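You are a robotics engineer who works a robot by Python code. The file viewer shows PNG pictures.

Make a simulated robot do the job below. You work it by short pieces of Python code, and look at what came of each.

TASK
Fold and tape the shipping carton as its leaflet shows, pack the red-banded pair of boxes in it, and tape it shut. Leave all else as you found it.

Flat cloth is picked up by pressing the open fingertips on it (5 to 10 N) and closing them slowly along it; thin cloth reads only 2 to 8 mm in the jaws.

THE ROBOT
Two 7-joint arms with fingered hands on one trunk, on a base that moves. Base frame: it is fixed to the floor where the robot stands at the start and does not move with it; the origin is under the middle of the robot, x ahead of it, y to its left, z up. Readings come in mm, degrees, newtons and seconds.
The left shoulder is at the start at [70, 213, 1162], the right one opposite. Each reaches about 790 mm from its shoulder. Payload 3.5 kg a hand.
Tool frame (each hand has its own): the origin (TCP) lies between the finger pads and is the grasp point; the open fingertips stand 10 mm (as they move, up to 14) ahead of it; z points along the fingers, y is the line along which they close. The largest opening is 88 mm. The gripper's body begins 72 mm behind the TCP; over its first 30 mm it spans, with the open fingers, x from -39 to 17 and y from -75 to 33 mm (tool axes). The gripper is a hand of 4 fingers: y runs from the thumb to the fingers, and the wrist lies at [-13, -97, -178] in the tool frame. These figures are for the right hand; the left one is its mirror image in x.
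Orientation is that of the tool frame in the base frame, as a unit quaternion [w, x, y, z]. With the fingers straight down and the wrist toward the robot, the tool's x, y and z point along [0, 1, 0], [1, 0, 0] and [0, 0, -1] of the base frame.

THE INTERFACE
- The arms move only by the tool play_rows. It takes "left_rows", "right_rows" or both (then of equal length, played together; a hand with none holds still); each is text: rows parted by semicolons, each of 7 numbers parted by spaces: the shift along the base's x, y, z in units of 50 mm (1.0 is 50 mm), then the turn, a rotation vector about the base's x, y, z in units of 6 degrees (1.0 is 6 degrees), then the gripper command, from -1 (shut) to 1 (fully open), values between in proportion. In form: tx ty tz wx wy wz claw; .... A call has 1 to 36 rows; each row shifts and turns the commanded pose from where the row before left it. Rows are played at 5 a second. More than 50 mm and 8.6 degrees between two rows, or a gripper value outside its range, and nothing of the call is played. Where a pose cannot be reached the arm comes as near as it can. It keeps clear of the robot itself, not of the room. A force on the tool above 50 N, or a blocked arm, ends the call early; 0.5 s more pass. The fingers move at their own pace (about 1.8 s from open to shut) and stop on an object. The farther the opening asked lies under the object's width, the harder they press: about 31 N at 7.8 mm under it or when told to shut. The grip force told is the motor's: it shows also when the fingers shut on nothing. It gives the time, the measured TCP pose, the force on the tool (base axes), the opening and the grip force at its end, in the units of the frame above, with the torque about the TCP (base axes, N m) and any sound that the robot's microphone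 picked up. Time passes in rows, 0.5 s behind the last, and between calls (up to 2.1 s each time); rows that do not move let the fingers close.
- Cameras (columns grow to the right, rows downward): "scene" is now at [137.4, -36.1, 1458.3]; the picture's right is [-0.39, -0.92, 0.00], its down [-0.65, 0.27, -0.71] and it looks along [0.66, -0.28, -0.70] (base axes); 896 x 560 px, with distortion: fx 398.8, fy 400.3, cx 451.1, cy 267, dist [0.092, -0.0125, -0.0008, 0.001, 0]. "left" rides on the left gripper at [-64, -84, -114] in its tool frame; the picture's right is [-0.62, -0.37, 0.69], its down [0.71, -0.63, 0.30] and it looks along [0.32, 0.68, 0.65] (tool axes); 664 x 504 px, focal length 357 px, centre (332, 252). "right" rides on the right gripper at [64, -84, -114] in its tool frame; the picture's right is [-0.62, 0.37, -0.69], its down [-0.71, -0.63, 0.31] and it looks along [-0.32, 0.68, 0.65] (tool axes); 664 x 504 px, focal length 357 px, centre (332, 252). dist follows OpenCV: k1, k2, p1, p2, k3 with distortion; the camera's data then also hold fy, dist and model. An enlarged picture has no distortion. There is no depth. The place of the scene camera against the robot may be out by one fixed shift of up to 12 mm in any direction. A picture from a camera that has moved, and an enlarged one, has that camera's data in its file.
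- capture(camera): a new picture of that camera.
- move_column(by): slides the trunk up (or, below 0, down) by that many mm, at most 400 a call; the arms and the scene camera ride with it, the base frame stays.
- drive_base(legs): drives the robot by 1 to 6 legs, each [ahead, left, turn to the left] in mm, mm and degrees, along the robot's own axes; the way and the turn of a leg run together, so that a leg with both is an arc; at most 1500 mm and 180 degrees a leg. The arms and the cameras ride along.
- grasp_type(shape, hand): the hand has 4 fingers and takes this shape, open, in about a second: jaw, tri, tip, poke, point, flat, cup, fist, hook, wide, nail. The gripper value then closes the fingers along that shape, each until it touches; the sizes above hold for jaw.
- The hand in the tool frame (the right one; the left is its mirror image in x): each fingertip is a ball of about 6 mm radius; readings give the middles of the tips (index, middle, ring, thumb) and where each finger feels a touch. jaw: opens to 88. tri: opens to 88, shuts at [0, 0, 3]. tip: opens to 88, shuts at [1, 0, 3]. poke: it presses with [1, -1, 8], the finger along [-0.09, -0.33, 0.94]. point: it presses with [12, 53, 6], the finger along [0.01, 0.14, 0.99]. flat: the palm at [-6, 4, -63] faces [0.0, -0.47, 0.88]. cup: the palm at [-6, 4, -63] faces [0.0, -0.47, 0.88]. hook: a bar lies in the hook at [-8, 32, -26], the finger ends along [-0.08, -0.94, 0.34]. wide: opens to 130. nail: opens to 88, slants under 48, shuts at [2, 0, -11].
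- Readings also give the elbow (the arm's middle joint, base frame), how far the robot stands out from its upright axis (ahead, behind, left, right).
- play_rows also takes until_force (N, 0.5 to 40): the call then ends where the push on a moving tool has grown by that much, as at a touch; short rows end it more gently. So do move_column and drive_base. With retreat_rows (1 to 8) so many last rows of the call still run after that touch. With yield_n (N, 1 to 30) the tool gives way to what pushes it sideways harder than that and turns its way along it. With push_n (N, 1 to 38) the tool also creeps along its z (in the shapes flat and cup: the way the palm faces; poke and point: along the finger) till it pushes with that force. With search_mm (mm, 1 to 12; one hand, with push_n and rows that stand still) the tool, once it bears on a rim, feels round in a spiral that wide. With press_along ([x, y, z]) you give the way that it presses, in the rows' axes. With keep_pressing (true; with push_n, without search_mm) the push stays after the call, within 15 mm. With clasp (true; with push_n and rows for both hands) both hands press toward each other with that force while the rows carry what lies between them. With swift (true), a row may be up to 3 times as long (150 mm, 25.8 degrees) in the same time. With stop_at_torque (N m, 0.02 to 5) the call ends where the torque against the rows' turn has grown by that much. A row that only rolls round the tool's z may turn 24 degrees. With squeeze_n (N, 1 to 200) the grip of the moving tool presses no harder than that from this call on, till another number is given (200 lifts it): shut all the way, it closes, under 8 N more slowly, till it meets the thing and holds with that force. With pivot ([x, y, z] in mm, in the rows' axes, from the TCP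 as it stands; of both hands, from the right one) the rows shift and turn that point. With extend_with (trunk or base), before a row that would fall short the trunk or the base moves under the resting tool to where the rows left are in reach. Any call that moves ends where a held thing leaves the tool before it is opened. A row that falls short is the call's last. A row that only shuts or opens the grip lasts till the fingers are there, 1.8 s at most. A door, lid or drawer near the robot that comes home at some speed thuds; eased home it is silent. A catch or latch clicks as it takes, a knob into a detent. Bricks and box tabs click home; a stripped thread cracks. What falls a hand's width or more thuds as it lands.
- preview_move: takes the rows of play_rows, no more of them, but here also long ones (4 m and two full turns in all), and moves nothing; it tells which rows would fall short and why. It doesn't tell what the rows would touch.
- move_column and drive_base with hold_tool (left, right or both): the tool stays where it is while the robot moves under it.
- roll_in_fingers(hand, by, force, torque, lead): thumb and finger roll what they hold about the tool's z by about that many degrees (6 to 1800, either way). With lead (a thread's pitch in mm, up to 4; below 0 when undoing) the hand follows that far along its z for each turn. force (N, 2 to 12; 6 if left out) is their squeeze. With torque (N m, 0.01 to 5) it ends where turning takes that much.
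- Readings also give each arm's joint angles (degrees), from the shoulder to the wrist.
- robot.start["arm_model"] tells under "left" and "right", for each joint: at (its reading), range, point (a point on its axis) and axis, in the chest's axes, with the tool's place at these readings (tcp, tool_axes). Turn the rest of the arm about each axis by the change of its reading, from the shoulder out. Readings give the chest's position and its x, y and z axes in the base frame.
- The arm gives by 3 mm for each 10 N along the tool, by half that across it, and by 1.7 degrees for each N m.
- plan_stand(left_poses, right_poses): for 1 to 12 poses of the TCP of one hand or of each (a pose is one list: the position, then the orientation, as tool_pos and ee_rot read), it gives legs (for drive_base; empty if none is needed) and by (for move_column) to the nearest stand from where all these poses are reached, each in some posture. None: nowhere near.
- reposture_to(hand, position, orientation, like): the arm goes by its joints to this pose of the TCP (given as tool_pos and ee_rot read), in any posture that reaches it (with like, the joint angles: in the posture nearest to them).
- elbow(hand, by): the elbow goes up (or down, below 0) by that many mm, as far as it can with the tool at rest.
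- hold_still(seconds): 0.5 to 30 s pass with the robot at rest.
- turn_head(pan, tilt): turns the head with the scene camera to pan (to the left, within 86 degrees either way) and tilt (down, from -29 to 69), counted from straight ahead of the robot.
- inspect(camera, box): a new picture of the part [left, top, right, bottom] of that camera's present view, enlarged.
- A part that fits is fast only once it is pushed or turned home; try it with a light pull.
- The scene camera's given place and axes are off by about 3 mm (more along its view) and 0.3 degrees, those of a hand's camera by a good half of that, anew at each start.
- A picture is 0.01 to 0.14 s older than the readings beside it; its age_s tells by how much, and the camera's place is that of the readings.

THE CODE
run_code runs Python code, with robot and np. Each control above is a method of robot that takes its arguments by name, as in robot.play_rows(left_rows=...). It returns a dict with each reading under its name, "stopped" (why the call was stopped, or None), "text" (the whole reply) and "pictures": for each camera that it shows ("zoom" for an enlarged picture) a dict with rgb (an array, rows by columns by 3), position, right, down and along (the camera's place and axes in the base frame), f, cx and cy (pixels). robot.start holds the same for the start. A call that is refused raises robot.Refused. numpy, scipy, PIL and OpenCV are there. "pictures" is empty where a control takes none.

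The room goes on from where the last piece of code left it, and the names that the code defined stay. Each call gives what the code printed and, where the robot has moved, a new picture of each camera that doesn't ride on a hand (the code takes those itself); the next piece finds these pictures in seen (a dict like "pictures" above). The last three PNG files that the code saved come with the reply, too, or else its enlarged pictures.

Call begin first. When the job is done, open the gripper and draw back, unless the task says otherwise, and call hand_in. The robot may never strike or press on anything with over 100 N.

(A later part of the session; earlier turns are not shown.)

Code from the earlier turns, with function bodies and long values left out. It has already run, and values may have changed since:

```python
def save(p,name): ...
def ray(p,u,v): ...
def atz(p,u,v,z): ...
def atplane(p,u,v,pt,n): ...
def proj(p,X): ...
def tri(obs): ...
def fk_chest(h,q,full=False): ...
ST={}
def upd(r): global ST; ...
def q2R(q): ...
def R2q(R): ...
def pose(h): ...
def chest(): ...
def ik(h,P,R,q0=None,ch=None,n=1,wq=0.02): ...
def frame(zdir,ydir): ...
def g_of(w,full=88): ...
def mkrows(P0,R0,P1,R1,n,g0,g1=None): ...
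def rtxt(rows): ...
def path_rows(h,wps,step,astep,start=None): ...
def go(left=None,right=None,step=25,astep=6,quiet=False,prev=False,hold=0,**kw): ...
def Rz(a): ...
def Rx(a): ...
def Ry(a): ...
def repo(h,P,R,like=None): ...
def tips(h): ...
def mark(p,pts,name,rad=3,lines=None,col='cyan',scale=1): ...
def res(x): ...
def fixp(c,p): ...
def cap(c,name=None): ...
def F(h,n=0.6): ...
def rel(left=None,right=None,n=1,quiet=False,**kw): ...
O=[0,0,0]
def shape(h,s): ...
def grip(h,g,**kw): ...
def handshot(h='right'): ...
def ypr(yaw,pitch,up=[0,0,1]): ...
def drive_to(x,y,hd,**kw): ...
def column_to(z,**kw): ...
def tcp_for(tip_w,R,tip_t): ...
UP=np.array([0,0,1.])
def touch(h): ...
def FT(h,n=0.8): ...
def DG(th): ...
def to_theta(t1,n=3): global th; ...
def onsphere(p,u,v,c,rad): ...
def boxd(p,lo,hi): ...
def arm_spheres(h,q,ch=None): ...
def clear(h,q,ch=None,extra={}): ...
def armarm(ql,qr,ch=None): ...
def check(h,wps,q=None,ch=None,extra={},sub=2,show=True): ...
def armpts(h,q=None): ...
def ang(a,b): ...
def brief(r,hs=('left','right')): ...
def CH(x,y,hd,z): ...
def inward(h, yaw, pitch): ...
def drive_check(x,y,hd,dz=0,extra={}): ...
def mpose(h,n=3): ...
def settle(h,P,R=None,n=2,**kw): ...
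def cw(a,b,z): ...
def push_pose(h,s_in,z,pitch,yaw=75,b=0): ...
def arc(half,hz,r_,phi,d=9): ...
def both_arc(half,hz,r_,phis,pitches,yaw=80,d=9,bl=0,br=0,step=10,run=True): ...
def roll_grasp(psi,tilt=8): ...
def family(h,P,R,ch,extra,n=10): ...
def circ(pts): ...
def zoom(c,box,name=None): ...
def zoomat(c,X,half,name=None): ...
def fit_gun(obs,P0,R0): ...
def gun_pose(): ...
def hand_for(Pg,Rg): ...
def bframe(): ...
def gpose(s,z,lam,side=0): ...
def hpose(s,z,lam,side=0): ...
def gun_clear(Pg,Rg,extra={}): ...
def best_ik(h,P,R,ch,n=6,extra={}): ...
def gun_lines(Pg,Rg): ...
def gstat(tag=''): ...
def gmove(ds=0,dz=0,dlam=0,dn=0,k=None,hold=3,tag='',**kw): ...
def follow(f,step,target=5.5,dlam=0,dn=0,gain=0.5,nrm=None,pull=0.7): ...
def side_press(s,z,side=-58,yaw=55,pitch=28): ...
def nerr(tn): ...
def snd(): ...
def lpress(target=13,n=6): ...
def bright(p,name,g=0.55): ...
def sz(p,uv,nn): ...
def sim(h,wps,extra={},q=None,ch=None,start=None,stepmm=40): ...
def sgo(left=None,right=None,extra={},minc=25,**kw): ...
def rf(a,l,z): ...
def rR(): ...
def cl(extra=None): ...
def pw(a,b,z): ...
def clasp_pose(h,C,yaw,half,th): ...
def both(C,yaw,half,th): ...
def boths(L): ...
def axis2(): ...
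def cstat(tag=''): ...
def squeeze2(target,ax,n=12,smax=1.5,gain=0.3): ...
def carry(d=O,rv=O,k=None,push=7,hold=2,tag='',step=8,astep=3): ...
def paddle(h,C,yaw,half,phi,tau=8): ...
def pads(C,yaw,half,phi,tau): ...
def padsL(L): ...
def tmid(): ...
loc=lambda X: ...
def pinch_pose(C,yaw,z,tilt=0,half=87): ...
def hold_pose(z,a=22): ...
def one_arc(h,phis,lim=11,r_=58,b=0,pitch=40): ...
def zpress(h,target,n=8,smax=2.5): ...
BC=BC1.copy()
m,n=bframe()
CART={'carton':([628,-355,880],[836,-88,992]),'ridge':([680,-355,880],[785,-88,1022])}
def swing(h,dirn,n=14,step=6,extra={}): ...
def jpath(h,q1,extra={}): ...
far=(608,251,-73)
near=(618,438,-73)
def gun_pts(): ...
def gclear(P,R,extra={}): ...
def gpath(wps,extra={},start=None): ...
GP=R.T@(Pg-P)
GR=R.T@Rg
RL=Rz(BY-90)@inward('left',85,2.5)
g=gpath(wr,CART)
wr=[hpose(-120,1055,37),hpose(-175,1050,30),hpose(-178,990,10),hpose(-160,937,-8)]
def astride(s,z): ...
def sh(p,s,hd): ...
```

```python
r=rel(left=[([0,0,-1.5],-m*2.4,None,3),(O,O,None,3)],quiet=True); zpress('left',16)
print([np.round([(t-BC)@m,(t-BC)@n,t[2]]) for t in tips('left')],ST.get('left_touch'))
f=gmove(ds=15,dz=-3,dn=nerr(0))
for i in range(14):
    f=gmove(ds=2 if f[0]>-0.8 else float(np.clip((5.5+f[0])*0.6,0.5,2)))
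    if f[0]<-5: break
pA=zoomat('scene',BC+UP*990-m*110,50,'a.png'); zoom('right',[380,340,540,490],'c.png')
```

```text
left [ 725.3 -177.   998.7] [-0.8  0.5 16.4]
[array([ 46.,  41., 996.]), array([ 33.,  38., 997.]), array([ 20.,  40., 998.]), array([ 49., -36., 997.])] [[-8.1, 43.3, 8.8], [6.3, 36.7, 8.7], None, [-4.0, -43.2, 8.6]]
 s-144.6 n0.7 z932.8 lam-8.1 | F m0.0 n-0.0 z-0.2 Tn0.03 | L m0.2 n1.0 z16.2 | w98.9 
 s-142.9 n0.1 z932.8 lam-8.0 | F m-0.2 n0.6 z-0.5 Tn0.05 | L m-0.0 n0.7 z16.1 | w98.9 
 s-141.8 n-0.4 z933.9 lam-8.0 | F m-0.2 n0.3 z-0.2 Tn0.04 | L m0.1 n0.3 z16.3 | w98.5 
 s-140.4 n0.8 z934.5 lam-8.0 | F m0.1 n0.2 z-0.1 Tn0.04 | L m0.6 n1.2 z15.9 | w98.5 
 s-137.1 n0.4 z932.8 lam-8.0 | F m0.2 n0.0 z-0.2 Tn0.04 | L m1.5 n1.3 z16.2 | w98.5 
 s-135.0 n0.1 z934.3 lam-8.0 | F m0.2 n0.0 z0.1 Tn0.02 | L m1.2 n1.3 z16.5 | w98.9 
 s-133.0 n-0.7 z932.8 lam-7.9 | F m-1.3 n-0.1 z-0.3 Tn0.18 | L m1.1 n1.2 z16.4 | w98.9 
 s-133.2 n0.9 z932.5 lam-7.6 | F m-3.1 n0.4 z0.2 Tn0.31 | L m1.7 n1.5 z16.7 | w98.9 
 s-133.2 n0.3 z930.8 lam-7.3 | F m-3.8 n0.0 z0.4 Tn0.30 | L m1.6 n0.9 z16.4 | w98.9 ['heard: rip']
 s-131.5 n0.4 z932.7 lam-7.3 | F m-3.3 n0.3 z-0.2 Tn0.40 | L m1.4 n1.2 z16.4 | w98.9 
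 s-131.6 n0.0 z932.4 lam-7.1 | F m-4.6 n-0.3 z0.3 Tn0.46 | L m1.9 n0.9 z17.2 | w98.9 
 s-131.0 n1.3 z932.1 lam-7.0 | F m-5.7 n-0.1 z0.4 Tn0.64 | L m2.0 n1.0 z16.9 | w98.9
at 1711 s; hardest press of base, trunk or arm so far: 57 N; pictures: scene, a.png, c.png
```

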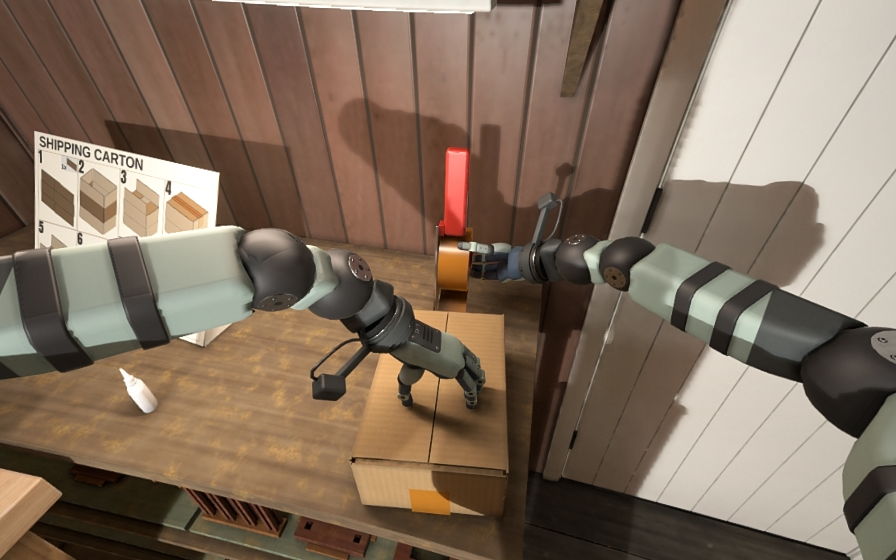

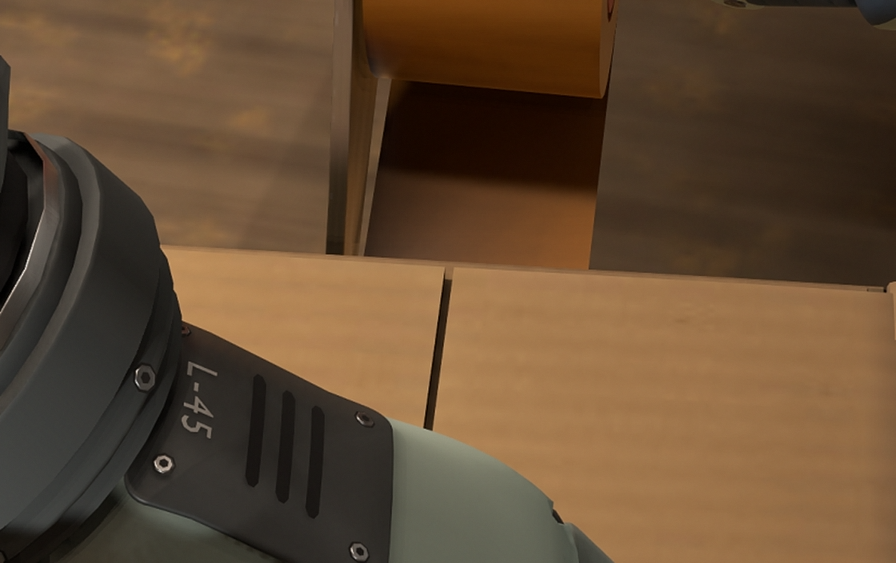

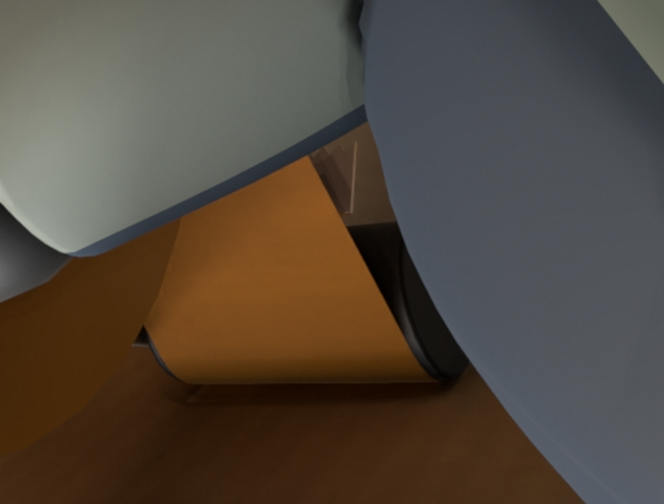

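```python
print([np.round([(x-BC)@m,(x-BC)@n,x[2]],1) for x in [atplane(pA,366,255,BC-m*129,m),atplane(pA,590,268,BC-m*129,m),atz(pA,449,267,990)]])
for i in range(16):
    f,_=follow(f,4,target=5.5,nrm=[-1,0],dn=nerr(0))
    if gun_pose()[0][2]>979 or f[0]>-2: break
pA=zoomat('scene',BC+UP*990-m*110,50,'a.png'); zoom('right',[380,340,540,490],'c.png')
```

```text
[array([-129. ,  -19.7,  977.3]), array([-129. ,   25.7,  977.5]), array([-114.3,   -1.4,  990. ])]
 s-132.3 n0.8 z936.0 lam-6.7 | F m-6.6 n-0.0 z-0.5 Tn0.77 | L m2.0 n0.7 z17.2 | w98.9 
 s-132.1 n1.4 z940.6 lam-6.8 | F m-5.8 n0.4 z-0.4 Tn0.64 | L m2.0 n0.8 z16.8 | w98.9 ['heard: snap, rip']
 s-131.2 n-0.7 z943.2 lam-6.9 | F m-5.5 n0.2 z-0.7 Tn0.61 | L m1.9 n0.9 z16.8 | w98.9 
 s-131.7 n0.2 z946.1 lam-6.9 | F m-5.7 n0.2 z-0.5 Tn0.64 | L m1.6 n0.7 z16.7 | w98.9 
 s-131.7 n0.7 z951.1 lam-7.0 | F m-5.5 n0.4 z-0.6 Tn0.62 | L m1.5 n0.8 z16.8 | w98.9 
 s-131.6 n-0.3 z955.0 lam-6.8 | F m-6.0 n0.1 z-0.6 Tn0.65 | L m2.0 n0.7 z16.9 | w98.9 ['heard: rip']
 s-132.9 n-0.1 z959.1 lam-6.8 | F m-5.8 n-0.1 z-0.3 Tn0.72 | L m2.0 n1.0 z16.9 | w98.9 
 s-131.5 n0.1 z964.3 lam-6.9 | F m-5.1 n-0.2 z-1.0 Tn0.60 | L m2.0 n1.0 z16.4 | w98.9 
 s-131.4 n1.4 z968.4 lam-6.9 | F m-5.6 n0.2 z-0.6 Tn0.62 | L m1.7 n1.0 z16.9 | w98.9 
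 s-132.7 n-0.7 z972.1 lam-6.9 | F m-5.4 n-0.1 z-0.3 Tn0.66 | L m1.9 n1.0 z16.8 | w98.9 
 s-132.2 n-0.4 z974.2 lam-6.9 | F m-5.5 n0.1 z-0.7 Tn0.66 | L m2.0 n0.9 z16.7 | w98.9 ['heard: rip']
 s-133.0 n-1.1 z979.1 lam-6.9 | F m-5.4 n0.3 z-0.5 Tn0.67 | L m1.7 n0.9 z16.5 | w98.9
at 1724 s; hardest press of base, trunk or arm so far: 57 N; pictures: scene, a.png, c.png
```

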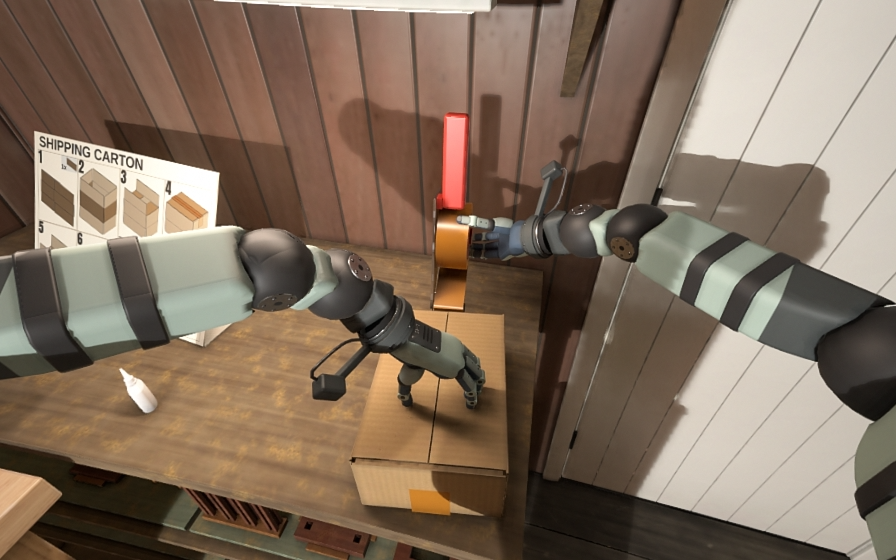

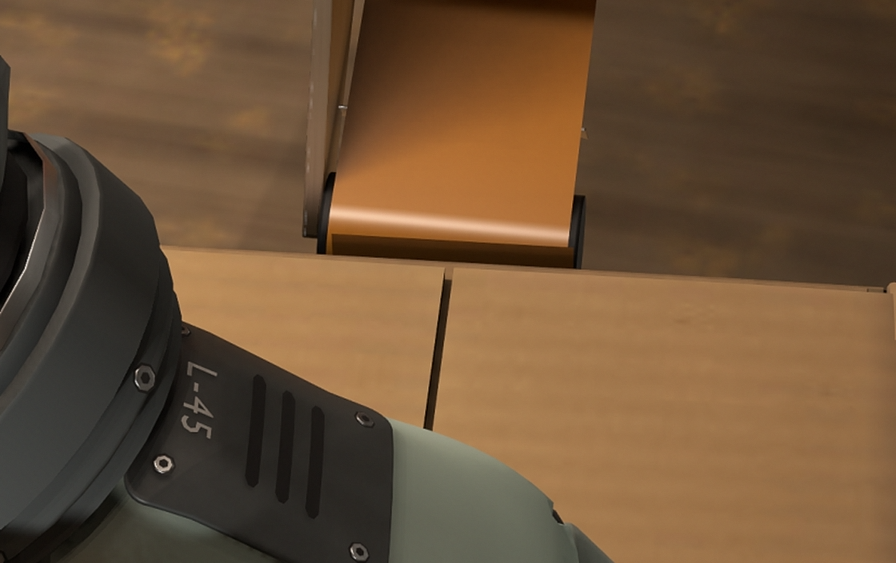

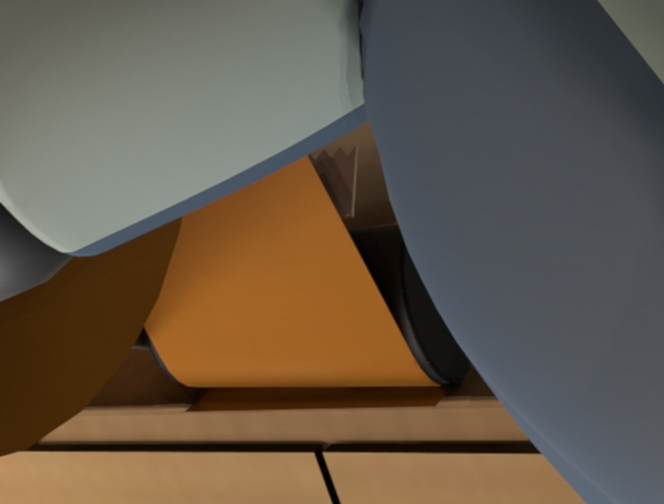

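```python
for i in range(16):
    lam=np.degrees(np.arctan2(gun_pose()[1][:,1]@m,gun_pose()[1][:,1]@UP))
    f,an=follow(f,2.5,target=5.5,dlam=2.2 if lam<24 else 0,dn=nerr(-1)); print('      normal',round(an))
    if np.linalg.norm(f)<1.5 or np.linalg.norm(f)>12 or (gun_pose()[0]-BC)@m>-108: break
print(gclear(*pose('right')),armarm(ST['left_joint angles'],ST['right_joint angles']))
pA=zoomat('scene',BC+UP*990-m*110,50,'a.png'); zoom('right',[380,340,540,490],'c.png')
```

```text
s-131.9 n-0.8 z982.5 lam-4.6 | F m-5.6 n0.2 z-0.3 Tn0.65 | L m1.9 n1.0 z16.8 | w98.9 
      normal 88
 s-132.8 n-1.1 z985.1 lam-2.7 | F m-4.7 n0.1 z-0.7 Tn0.58 | L m1.8 n1.0 z16.1 | w98.9 
      normal 86
 s-131.9 n-0.6 z987.2 lam-0.2 | F m-5.6 n-0.1 z0.0 Tn0.63 | L m1.7 n0.8 z16.5 | w98.9 
      normal 90
 s-130.0 n-1.9 z990.3 lam1.7 | F m-5.2 n0.3 z1.0 Tn0.52 | L m1.6 n0.9 z16.3 | w98.9 ['heard: rip']
      normal 83
 s-127.0 n-3.2 z993.6 lam3.2 | F m-2.7 n-0.2 z2.1 Tn0.06 | L m1.0 n1.3 z15.9 | w98.5 
      normal 71
 s-125.2 n-1.1 z994.8 lam5.5 | F m-3.4 n-0.3 z4.7 Tn0.16 | L m1.2 n1.0 z16.2 | w98.8 
      normal 40
 s-123.4 n-0.5 z996.5 lam7.8 | F m-3.9 n-0.2 z4.5 Tn0.23 | L m1.4 n1.1 z16.4 | w98.8 
      normal 29
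 s-120.9 n-0.5 z997.5 lam10.2 | F m-4.3 n-0.3 z4.4 Tn0.30 | L m0.9 n0.8 z16.6 | w99.0 
      normal 35
 s-119.2 n-1.7 z1000.1 lam12.3 | F m-4.7 n-0.5 z3.8 Tn0.40 | L m1.5 n0.9 z16.1 | w99.1 
      normal 37
 s-114.9 n-1.0 z1000.9 lam13.7 | F m0.2 n0.1 z0.6 Tn0.01 | L m1.3 n0.9 z16.0 | w98.4 
      normal 45
(100, 'light') (124, 'palm', 'wr2')
at 1736 s; hardest press of base, trunk or arm so far: 57 N; pictures: scene, a.png, c.png
```

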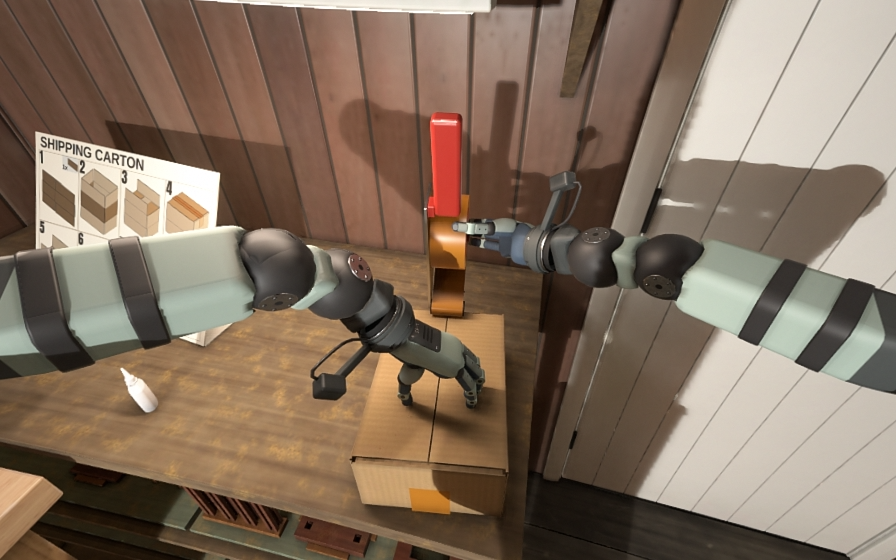

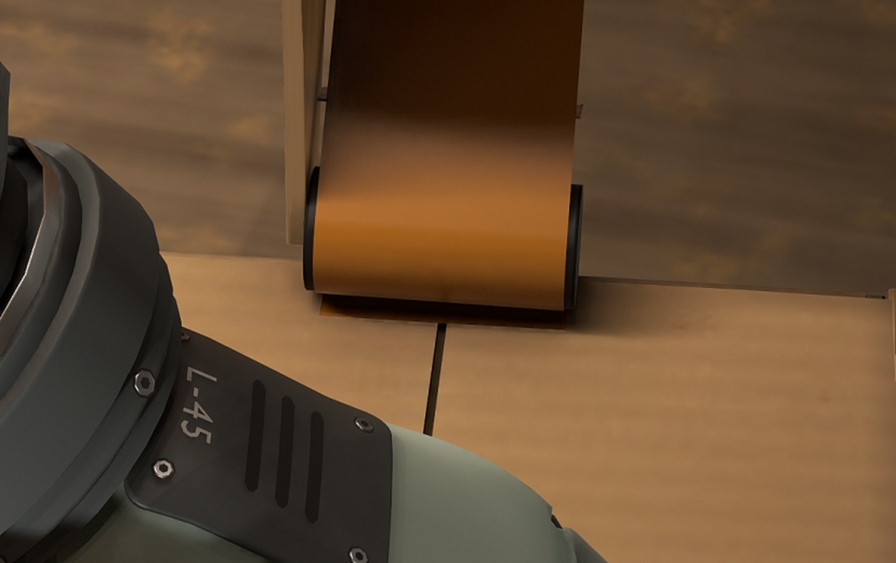

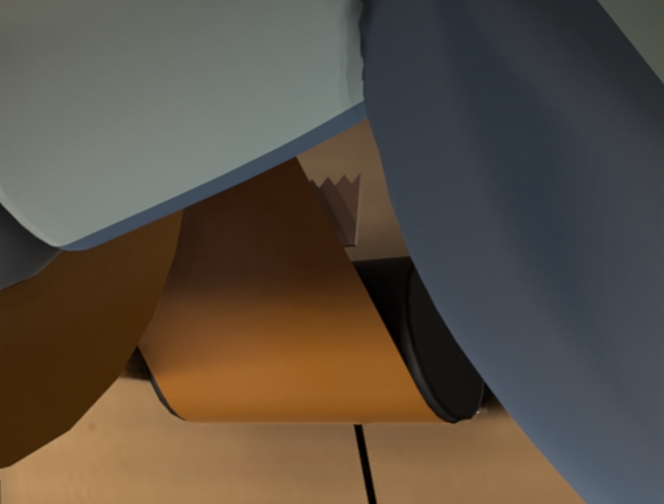

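```python
def lamn(): Rg=gun_pose()[1]; return np.degrees(np.arctan2(Rg[:,1]@m,Rg[:,1]@UP))
def sn(): return (gun_pose()[0]-BC)@m
for i in range(4):
    f,_=follow(f,0.5,target=6,nrm=[0,1],dn=nerr(-1))
    if f[2]>4.5: break
for i in range(14):
    f,_=follow(f,5,target=6,nrm=[0,1],dlam=1.2 if lamn()<22 else 0,dn=nerr(-1))
    if np.linalg.norm(f)>12 or sn()>-58: break
print(gclear(*pose('right')),armarm(ST['left_joint angles'],ST['right_joint angles']))
pA=zoomat('scene',BC+UP*990-m*70,70,'a.png'); cap('left','b.png')
```

```text
s-114.5 n0.5 z999.2 lam13.6 | F m0.2 n0.4 z4.5 Tn-0.14 | L m0.5 n1.2 z15.1 | w98.3 
 s-114.2 n-1.3 z1000.0 lam13.8 | F m-0.6 n0.4 z7.9 Tn-0.24 | L m0.4 n1.0 z15.3 | w98.2 
 s-109.4 n-1.8 z1000.3 lam15.1 | F m-0.4 n0.1 z7.0 Tn-0.16 | L m0.4 n0.9 z15.7 | w98.4 
 s-104.6 n-1.1 z1001.6 lam16.0 | F m-1.0 n0.5 z6.7 Tn-0.14 | L m0.2 n1.2 z15.4 | w98.4 
 s-98.6 n-0.6 z1001.5 lam17.4 | F m-0.6 n-0.0 z6.8 Tn-0.11 | L m0.3 n0.9 z15.1 | w98.4 
 s-93.8 n-1.3 z1000.6 lam18.7 | F m-0.6 n-0.3 z5.9 Tn-0.06 | L m0.4 n0.6 z15.4 | w98.5 ['heard: rip']
 s-88.1 n-0.9 z1001.0 lam20.1 | F m-0.6 n0.0 z6.5 Tn-0.06 | L m0.5 n0.8 z15.6 | w98.4 
 s-83.2 n-1.7 z1001.0 lam20.9 | F m-0.9 n0.1 z5.9 Tn-0.02 | L m0.4 n1.0 z15.3 | w98.3 
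 s-79.6 n-1.5 z1001.3 lam22.4 | F m-0.6 n0.3 z6.2 Tn-0.01 | L m0.5 n1.1 z15.6 | w98.3 
 s-74.3 n-0.5 z1001.3 lam22.2 | F m-0.5 n0.2 z5.8 Tn-0.02 | L m0.5 n1.3 z15.5 | w98.3 ['heard: rip']
 s-69.6 n-1.0 z1000.8 lam22.4 | F m-0.8 n-0.3 z5.2 Tn0.00 | L m0.7 n0.9 z15.2 | w98.3 
 s-65.6 n-2.0 z1000.4 lam22.4 | F m-0.7 n-0.1 z5.1 Tn0.01 | L m0.8 n0.8 z15.8 | w98.3 
 s-58.8 n1.1 z1001.5 lam22.4 | F m-0.5 n0.2 z5.4 Tn0.02 | L m0.9 n0.8 z15.7 | w98.3 
 s-54.6 n-0.7 z1001.7 lam22.4 | F m-0.8 n-0.2 z6.7 Tn-0.02 | L m0.5 n0.9 z15.4 | w98.3 ['heard: rip']
(96, 'light') (81, 'palm', 'palm')
at 1751 s; hardest press of base, trunk or arm so far: 57 N; pictures: scene, a.png, b.png
```

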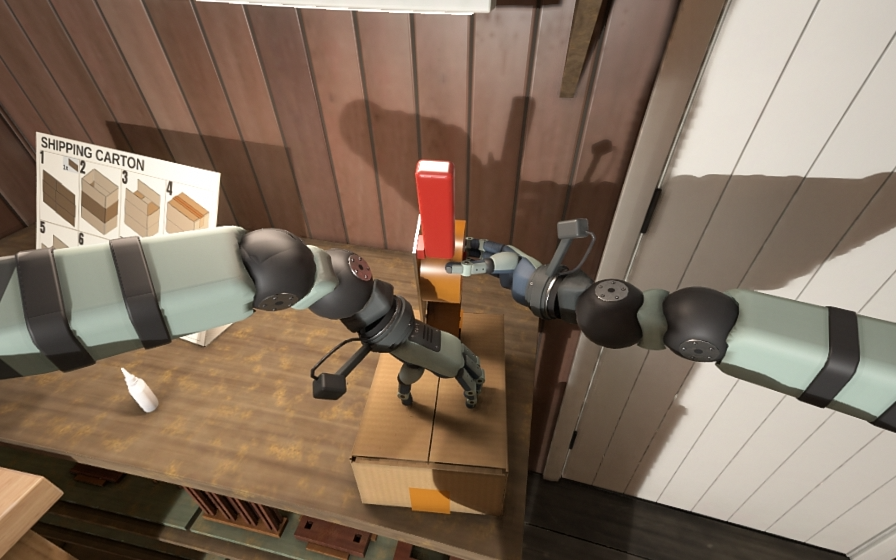

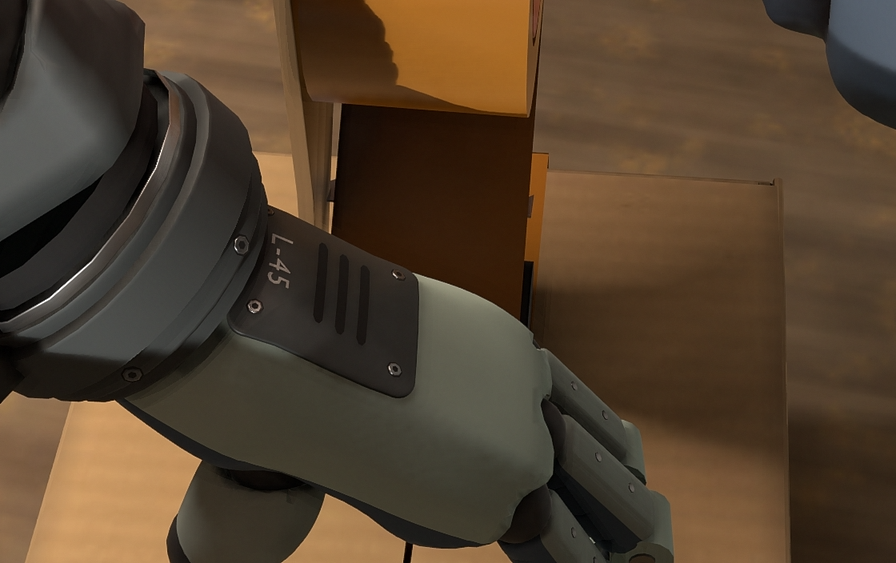

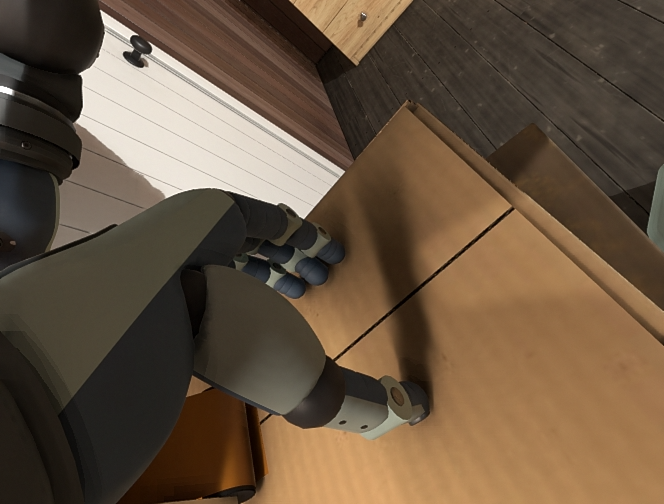

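```python
rel(left=[([0,0,6],O,None,4),(O,O,None,2)],quiet=True); f=gstat()
rel(left=[([0,0,16],O,None,4),(O,O,None,2)],quiet=True); f=gstat()
rel(left=[(-n*60+m*10+UP*12,O,None,5),(-n*90+UP*25,O,None,5),(O,O,None,2)],quiet=True); f=gstat(); cl({})
pA=zoomat('scene',BC+UP*990,110,'a.png')
```

```text
s-56.5 n-2.0 z999.7 lam22.2 | F m-0.7 n0.5 z6.6 Tn-0.02 | L m0.0 n0.7 z7.0 | w98.1 
STOPPED: stopped in row 3 (left hand): the held thing left the tool; the commanded pose is now the measured one
L P[ 727.3 -175.3 1000.5] z[-0. -0. -1.] y[-0.98 -0.2   0.  ] F[ 0.2 -1.  -0.3] T[0.01, 0.01, 0.0] w68.6 gf0.1 el[1000   46 1266] q[120  26  67 101  34 -33 -92]
  | right_touch: [[5.4, 49.4, -8.2], [-7.3, 51.3, 1.4], [-21.6, 48.8, -7.2], [1.5, -53.5, -15.3]]
  | stopped in row 3 (left hand): the held thing left the tool; the commanded pose is now the measured one
 s-54.9 n-0.7 z1000.6 lam22.1 | F m-0.7 n-0.2 z5.0 Tn-0.06 | L m-1.0 n-0.1 z-0.3 | w98.0 
 s-54.8 n-1.0 z1000.9 lam22.1 | F m0.0 n0.2 z5.0 Tn-0.11 | L m-0.1 n-0.1 z-0.3 | w98.0 
clear L (137, 'fore', 'shelf') R (162, 'cam', 'shelf') arm-arm (207, 'palm', 'palm')
at 1757 s; hardest press of base, trunk or arm so far: 57 N; pictures: scene, a.png
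```

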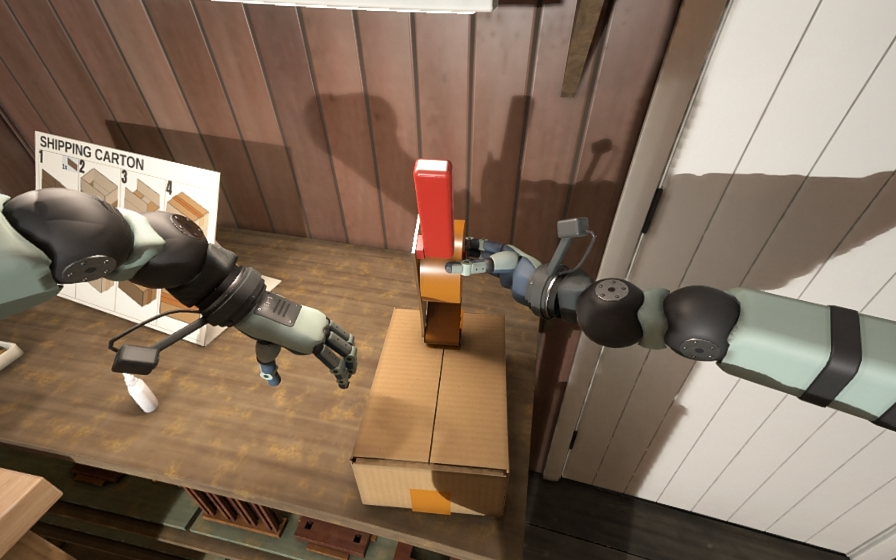

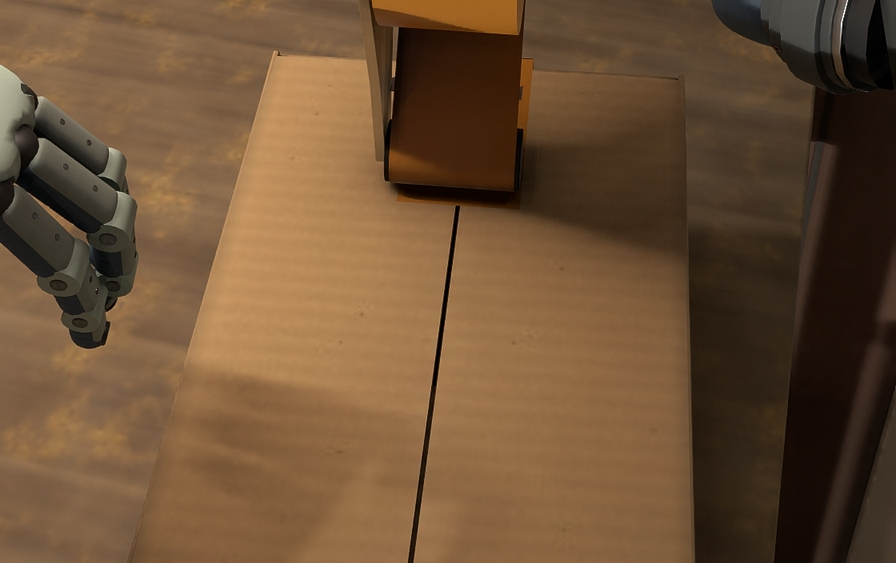

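```python
print(sim('right',[hpose(s,1001,24) for s in (-30,0,20)],{}))
ch=CH(*near,1135)
seq=[hpose(10,1008,24),hpose(60,1001,35),hpose(110,1001,50),hpose(135,985,68),hpose(135,935,70),hpose(135,933,36)]
q0=ik('right',*seq[0],q0=[100,40,75,80,10,-10,30],ch=ch)[0][1]; e,c,qs=sim('right',seq,{},q=q0,ch=ch,start=seq[0]); print(e,c); print(np.array(qs))
for i in range(14):
    f,_=follow(f,6,target=6,nrm=[0,1],dlam=0.5 if lamn()<24 else 0,dn=nerr(-1))
    if np.linalg.norm(f)>12 or sn()>5 or ST['right_joint angles'][3]>137: break
print(ST['right_joint angles'])
pA=zoomat('scene',BC+UP*990,110,'a.png')
```

```text
(0.0, (166, 'cam', 'shelf'), [array([104,  55,  75, 122,   6,  24,  27]), array([105,  57,  76, 129,   7,  28,  28]), array([106,  58,  76, 133,   8,  32,  29])])
0.0 (106, 'wr2', 'bench')
[[101  46  76  85   4  -4  25]
 [ 99  55  74 106  -6  10  12]
 [ 92  62  72 124 -25  19 -14]
 [ 77  61  68 130 -49  10 -49]
 [ 69  57  65 123 -56   2 -55]
 [ 88  61  71 122 -20  19  -4]]
 s-50.2 n-2.2 z1001.0 lam22.8 | F m-0.5 n0.1 z6.5 Tn-0.00 | L m0.3 n0.2 z0.1 | w98.0 
 s-42.9 n-1.9 z1001.3 lam23.0 | F m-0.3 n0.0 z4.8 Tn-0.02 | L m-0.1 n-0.3 z0.4 | w98.0 
 s-37.5 n-1.6 z1001.1 lam23.5 | F m-0.9 n-0.0 z7.0 Tn0.00 | L m0.0 n0.2 z-0.3 | w98.0 ['heard: rip']
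 s-31.6 n-2.9 z1000.6 lam23.9 | F m-0.8 n-0.5 z7.1 Tn0.00 | L m0.1 n0.2 z0.4 | w98.0 
 s-25.3 n-1.1 z1001.2 lam24.3 | F m-0.2 n-0.2 z4.4 Tn-0.02 | L m-0.0 n0.3 z0.1 | w98.0 
 s-18.8 n-0.3 z1000.9 lam24.5 | F m-0.7 n0.4 z6.3 Tn0.04 | L m0.0 n-0.2 z-0.3 | w98.1 
 s-12.3 n-1.8 z1000.8 lam24.3 | F m-0.6 n0.1 z6.9 Tn-0.04 | L m0.1 n0.5 z-0.2 | w97.7 ['heard: rip']
 s-5.6 n-1.3 z1001.2 lam24.8 | F m-0.6 n0.3 z7.3 Tn-0.03 | L m-0.3 n-0.1 z-0.2 | w97.3 
 s-0.4 n-1.7 z1001.0 lam24.7 | F m-0.4 n-0.4 z4.9 Tn0.02 | L m0.4 n0.1 z-0.1 | w97.3 
 s5.7 n-0.5 z1001.5 lam24.7 | F m-0.4 n-0.2 z5.7 Tn0.04 | L m0.2 n-0.2 z0.1 | w97.3 ['heard: rip']
[106.4, 57.5, 74.7, 130.9, 6.9, 30.1, 27.9]
at 1770 s; hardest press of base, trunk or arm so far: 57 N; pictures: scene, a.png
```

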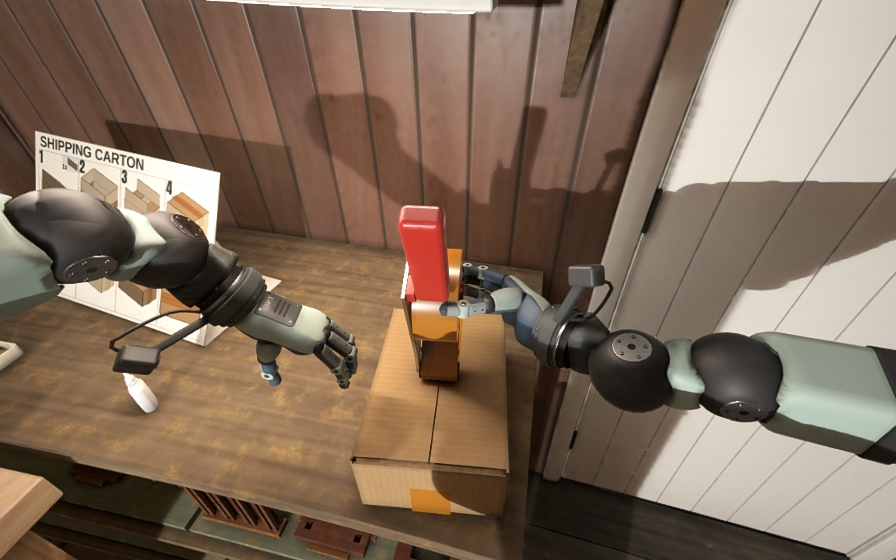

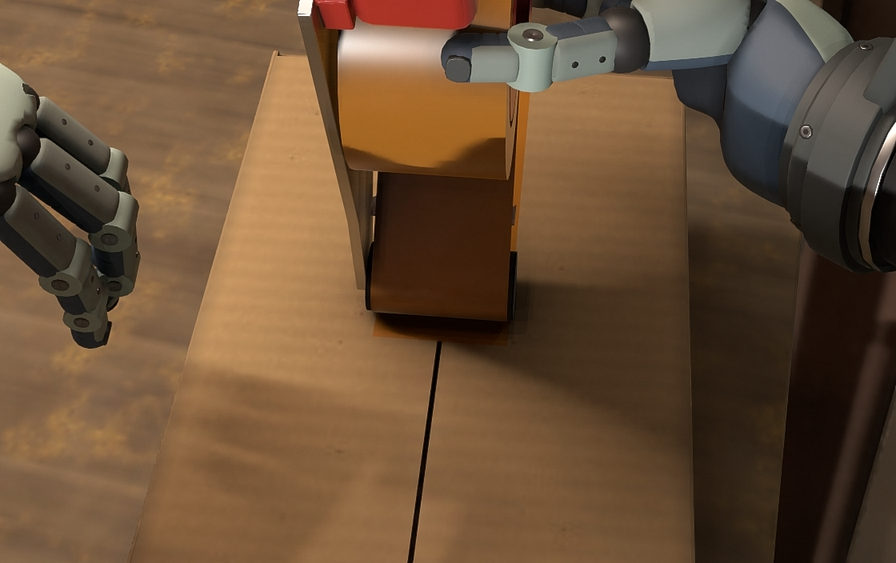

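```python
f=gmove(dz=9,tag='lift')
drive_to(near[0],near[1],ST['robot x, y, heading'][2],hold_tool='right'); upd(robot.hold_still(seconds=1)); f=gstat('after'); cl({})
print(ST['right_joint angles'],ST.get('right_touch'))
pA=zoomat('scene',gun_pose()[0]+[0,30,70],90,'a.png'); pR=zoom('right',[0,180,520,504],'b.png'); pR2=zoom('right',[380,340,540,490],'c.png'); HP=pose('right')
```

```text
lift s5.2 n0.6 z1009.2 lam24.9 | F m-0.2 n-0.3 z0.3 Tn0.06 | L m-0.0 n0.2 z-0.2 | w97.3 
base [618.0, 436.0, -72.9] None chest [618.1, 427.8, 1134.8]
after s1.8 n0.1 z1007.3 lam25.0 | F m0.1 n0.3 z-0.1 Tn0.06 | L m0.1 n0.1 z-0.1 | w97.2 
clear L (228, 'palm', 'bench') R (159, 'cam', 'shelf') arm-arm (295, 'palm', 'wr2')
[102.9, 46.5, 74.4, 87.4, 2.8, -2.0, 24.7] [[4.8, 50.3, -6.2], [-9.6, 51.9, 2.1], [-23.5, 49.4, -6.6], [1.6, -53.4, -13.2]]
at 1777 s; hardest press of base, trunk or arm so far: 57 N; pictures: scene, a.png, b.png, c.png
```

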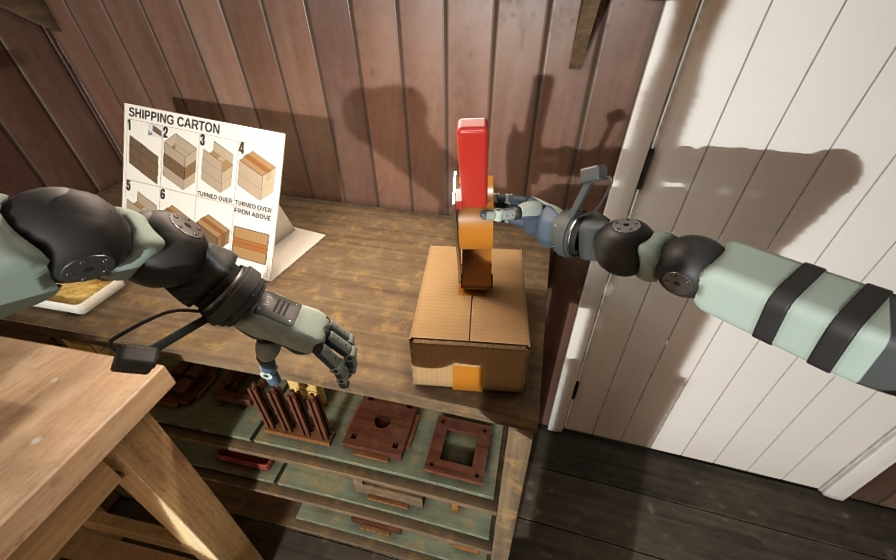

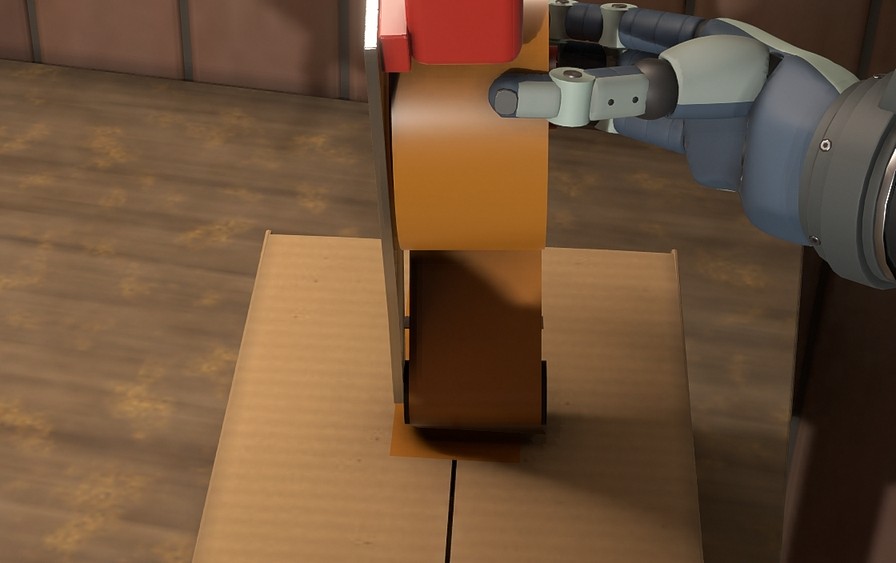

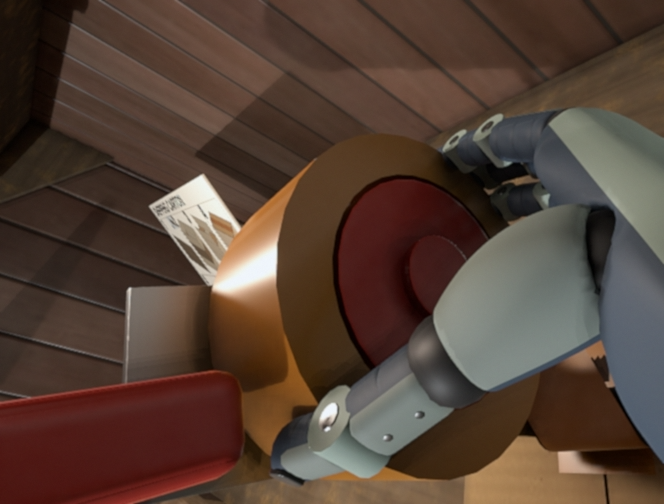

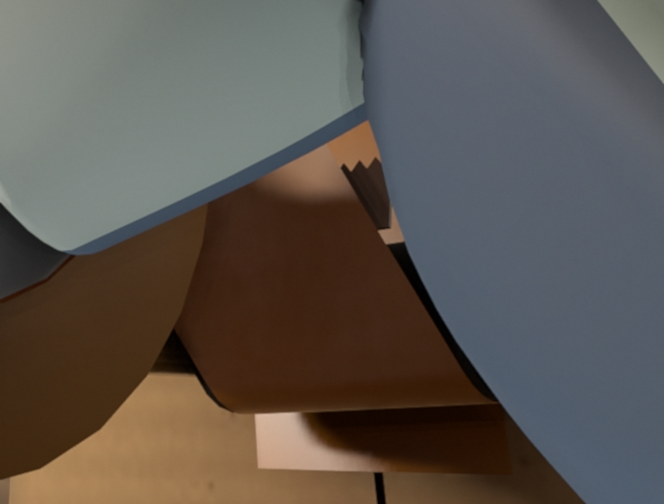

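```python
P,R=HP
obs=[('broot',pR2,388,227),('btip',pR2,398,158),('pl1',pR,128,288),('roller',pA,545,393),('roller2',pA,406,391),('pl2',pA,378,48)]
Pg,Rg=fit_gun(obs,P+R@GP,R@GR); GP=R.T@(Pg-P); GR=R.T@Rg; print(GP)
print('gun axis', np.round(np.degrees([Rg[:,2]@m,Rg[:,2][2]]),1)); gstat()
print('seam',[np.round([(x-BC)@m,(x-BC)@n],1) for x in [atz(pA,454,461,990),atz(pA,448,560,990),atz(pA,390,456,990),atz(pA,521,461,990),atz(pA,268,232,989),atz(pA,675,251,989)]])
```

```text
fit rms 0.65 dP [-5.8  2.4  0.1] dR [-0.9  2.7  1.7]
[-128.2   16.    -0.1]
gun axis [-1.7  3. ]
 s4.9 n5.6 z1007.5 lam25.6 | F m0.1 n0.3 z-0.1 Tn0.06 | L m0.1 n0.1 z-0.1 | w97.2 
seam [array([23.6, -0.6]), array([74.2, -0.3]), array([ 22.9, -24.3]), array([21.4, 23.9]), array([-116.6,  -87.6]), array([-118.,   87.])]
at 1777 s; hardest press of base, trunk or arm so far: 57 N; pictures: none, as the robot has not moved
```

```python
Ph,Rh=hpose(5,1007,25.5,-0.5); settle('right',Ph,Rh,n=1); upd(robot.hold_still(seconds=0.8)); f=gstat('sq')
for i in range(7):
    f,_=follow(f,0,target=6,nrm=[0,1],dn=nerr(-0.5))
    if f[2]>4.5: break
for i in range(11):
    f,_=follow(f,6,target=5.5,nrm=[0,1],dlam=1.6,dn=nerr(-0.5))
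    if np.linalg.norm(f)>12 or sn()>66: break
print(ST['right_joint angles'],ST.get('right_touch'))
pA=zoomat('scene',BC+UP*990+m*40,80,'a.png'); pR2=zoom('right',[380,340,560,504],'c.png')
```

```text
sq s6.4 n-1.4 z1008.7 lam25.2 | F m-0.2 n-0.0 z0.2 Tn0.08 | L m-0.2 n-0.2 z-0.1 | w97.2 
 s8.1 n-0.0 z1007.3 lam25.2 | F m0.3 n0.4 z-0.0 Tn0.05 | L m-0.1 n0.2 z0.5 | w97.2 
 s7.0 n-0.4 z1003.5 lam25.3 | F m-0.1 n-0.4 z0.1 Tn0.10 | L m0.3 n-0.3 z0.0 | w97.2 
 s7.5 n0.4 z1002.7 lam25.3 | F m-0.2 n0.3 z2.7 Tn0.02 | L m0.0 n-0.3 z0.2 | w97.2 
 s7.8 n-0.4 z1004.2 lam25.3 | F m-0.4 n0.4 z4.6 Tn0.03 | L m-0.1 n0.3 z0.1 | w97.2 
 s13.3 n-0.5 z1002.4 lam27.1 | F m0.1 n-0.2 z5.8 Tn0.02 | L m0.3 n0.3 z-0.0 | w97.2 
 s19.3 n-1.2 z1002.6 lam28.6 | F m-0.6 n0.1 z6.8 Tn0.03 | L m0.1 n0.1 z-0.1 | w97.6 
 s25.2 n-0.9 z1003.0 lam30.1 | F m-0.7 n-0.3 z5.4 Tn0.08 | L m0.1 n-0.0 z-0.0 | w97.8 
 s31.2 n-0.1 z1002.4 lam31.7 | F m-0.2 n-0.6 z4.0 Tn0.06 | L m-0.1 n-0.0 z-0.2 | w97.5 ['heard: rip']
 s36.8 n-0.8 z1002.8 lam33.6 | F m-0.1 n0.0 z5.8 Tn0.13 | L m-0.2 n-0.1 z0.0 | w97.5 
 s42.0 n-0.5 z1001.9 lam34.9 | F m-0.2 n0.1 z6.7 Tn0.16 | L m0.2 n-0.2 z-0.2 | w97.4 
 s49.3 n-1.7 z1002.6 lam36.7 | F m-0.7 n0.4 z6.8 Tn0.19 | L m0.1 n0.6 z-0.5 | w97.4 ['heard: rip']
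 s54.7 n-0.3 z1002.3 lam38.1 | F m0.3 n-0.2 z3.6 Tn0.12 | L m-0.0 n0.2 z0.4 | w97.4 
 s61.3 n-1.3 z1002.0 lam40.0 | F m-0.7 n-0.2 z4.6 Tn0.19 | L m-0.1 n-0.2 z0.1 | w97.4 
 s67.7 n0.1 z1001.3 lam41.7 | F m-0.6 n-0.2 z5.3 Tn0.28 | L m0.2 n0.2 z0.2 | w97.4 ['heard: rip']
[97.6, 57.5, 70.6, 113.6, -18.0, 16.1, 2.7] [[5.5, 48.9, -7.7], [-9.8, 52.1, 2.1], [-22.3, 49.7, -6.1], [-0.2, -53.2, -14.4]]
at 1796 s; hardest press of base, trunk or arm so far: 57 N; pictures: scene, a.png, c.png
```

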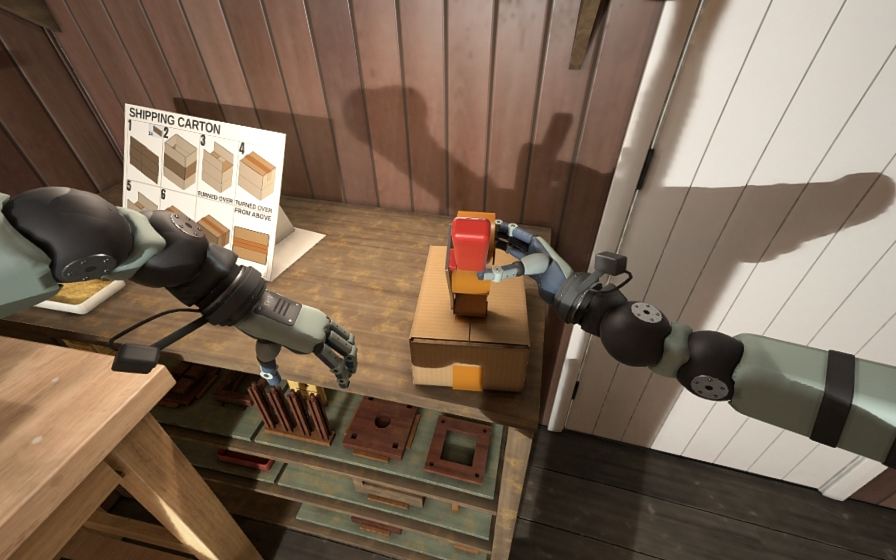

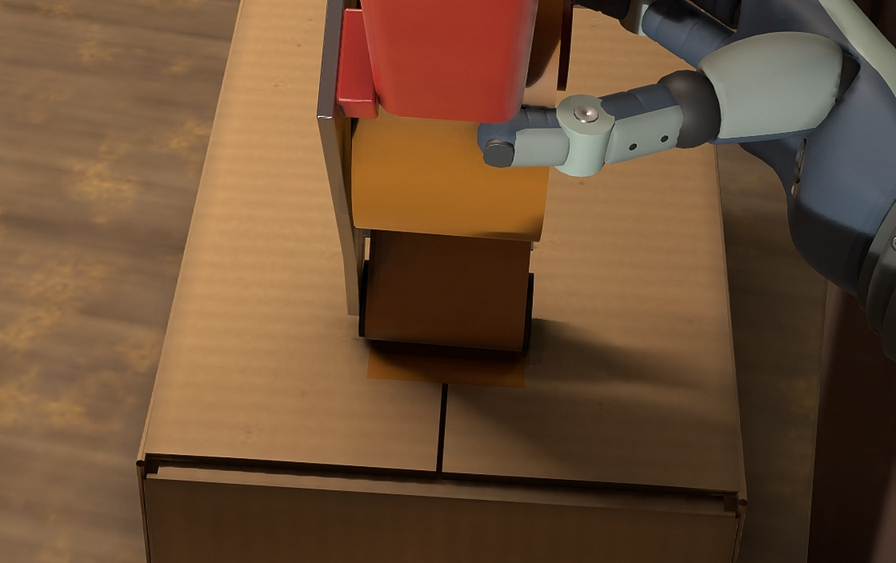

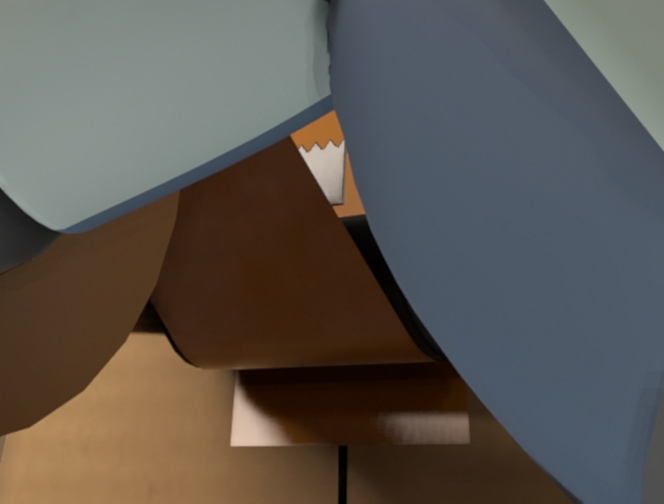

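```python
gstat('now')
grip('left',-1,squeeze_n=12)
rel(left=[(O,O,-1,12)],quiet=True)
print(ST['left_fingertips'], ST['left_width'], pose('left')[0])
gstat('after')
for z in (1030,1005):
    P,R=side_press(40,z,-58,75,28); print(P, sim('left',[(P,R)],{})[:2])
p=cap('scene')
print(p.keys())
```

```text
now s67.7 n0.1 z1001.3 lam41.7 | F m-0.6 n-0.2 z5.3 Tn0.28 | L m0.2 n0.2 z0.2 | w97.4 ['heard: rip']
[[-4.7, 1.6, 3.5], [8.9, 0.8, 3.3], [22.6, 1.8, -0.5], [1.4, -2.7, 1.1]] 0.0 [ 887.5   31.1 1036.3]
after s68.1 n0.5 z1001.1 lam41.6 | F m-0.3 n0.1 z5.4 Tn0.17 | L m0.1 n0.0 z0.1 | w97.3 
[ 784.9 -170.7 1032.6] (0.0, (191, 'cam', 'bench'))
[ 784.9 -170.7 1007.6] (0.0, (166, 'cam', 'bench'))
dict_keys(['position', 'right', 'down', 'along', 'f', 'cx', 'cy', 'fy', 'dist', 'model', 'age_s', 'rgb'])
at 1802 s; hardest press of base, trunk or arm so far: 57 N; pictures: scene
```

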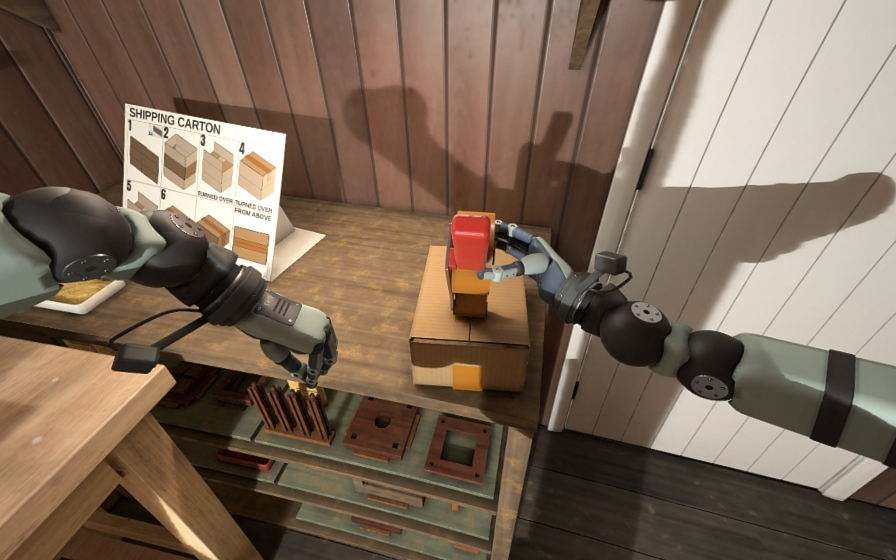

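```python
P,R=side_press(40,1020,-62,75,28)
sgo(left=[(P+np.array([50,40,20]),R),(P,R)],step=20,astep=4,quiet=True)
gstat('left over'); print(pose('left')[0], armarm() if callable(armarm) else '')
bright(zoomat('scene',BC+UP*1000,150),'a.png')
bright(cap('left'),'b.png')
```

```text
sim left 0.0 (181, 'cam', 'bench') [ 99  17  74  50  17 -54 -99]
left over s68.3 n0.6 z1001.2 lam41.5 | F m0.0 n0.3 z6.2 Tn0.14 | L m-0.3 n0.2 z-0.2 | w97.3 
Traceback (most recent call last):
  File "code255", line 3, in <module>
    gstat('left over'); print(pose('left')[0], armarm() if callable(armarm) else '')
                                               ~~~~~~^^
TypeError: armarm() missing 2 required positional arguments: 'ql' and 'qr'
at 1805 s; hardest press of base, trunk or arm so far: 57 N; pictures: scene
```

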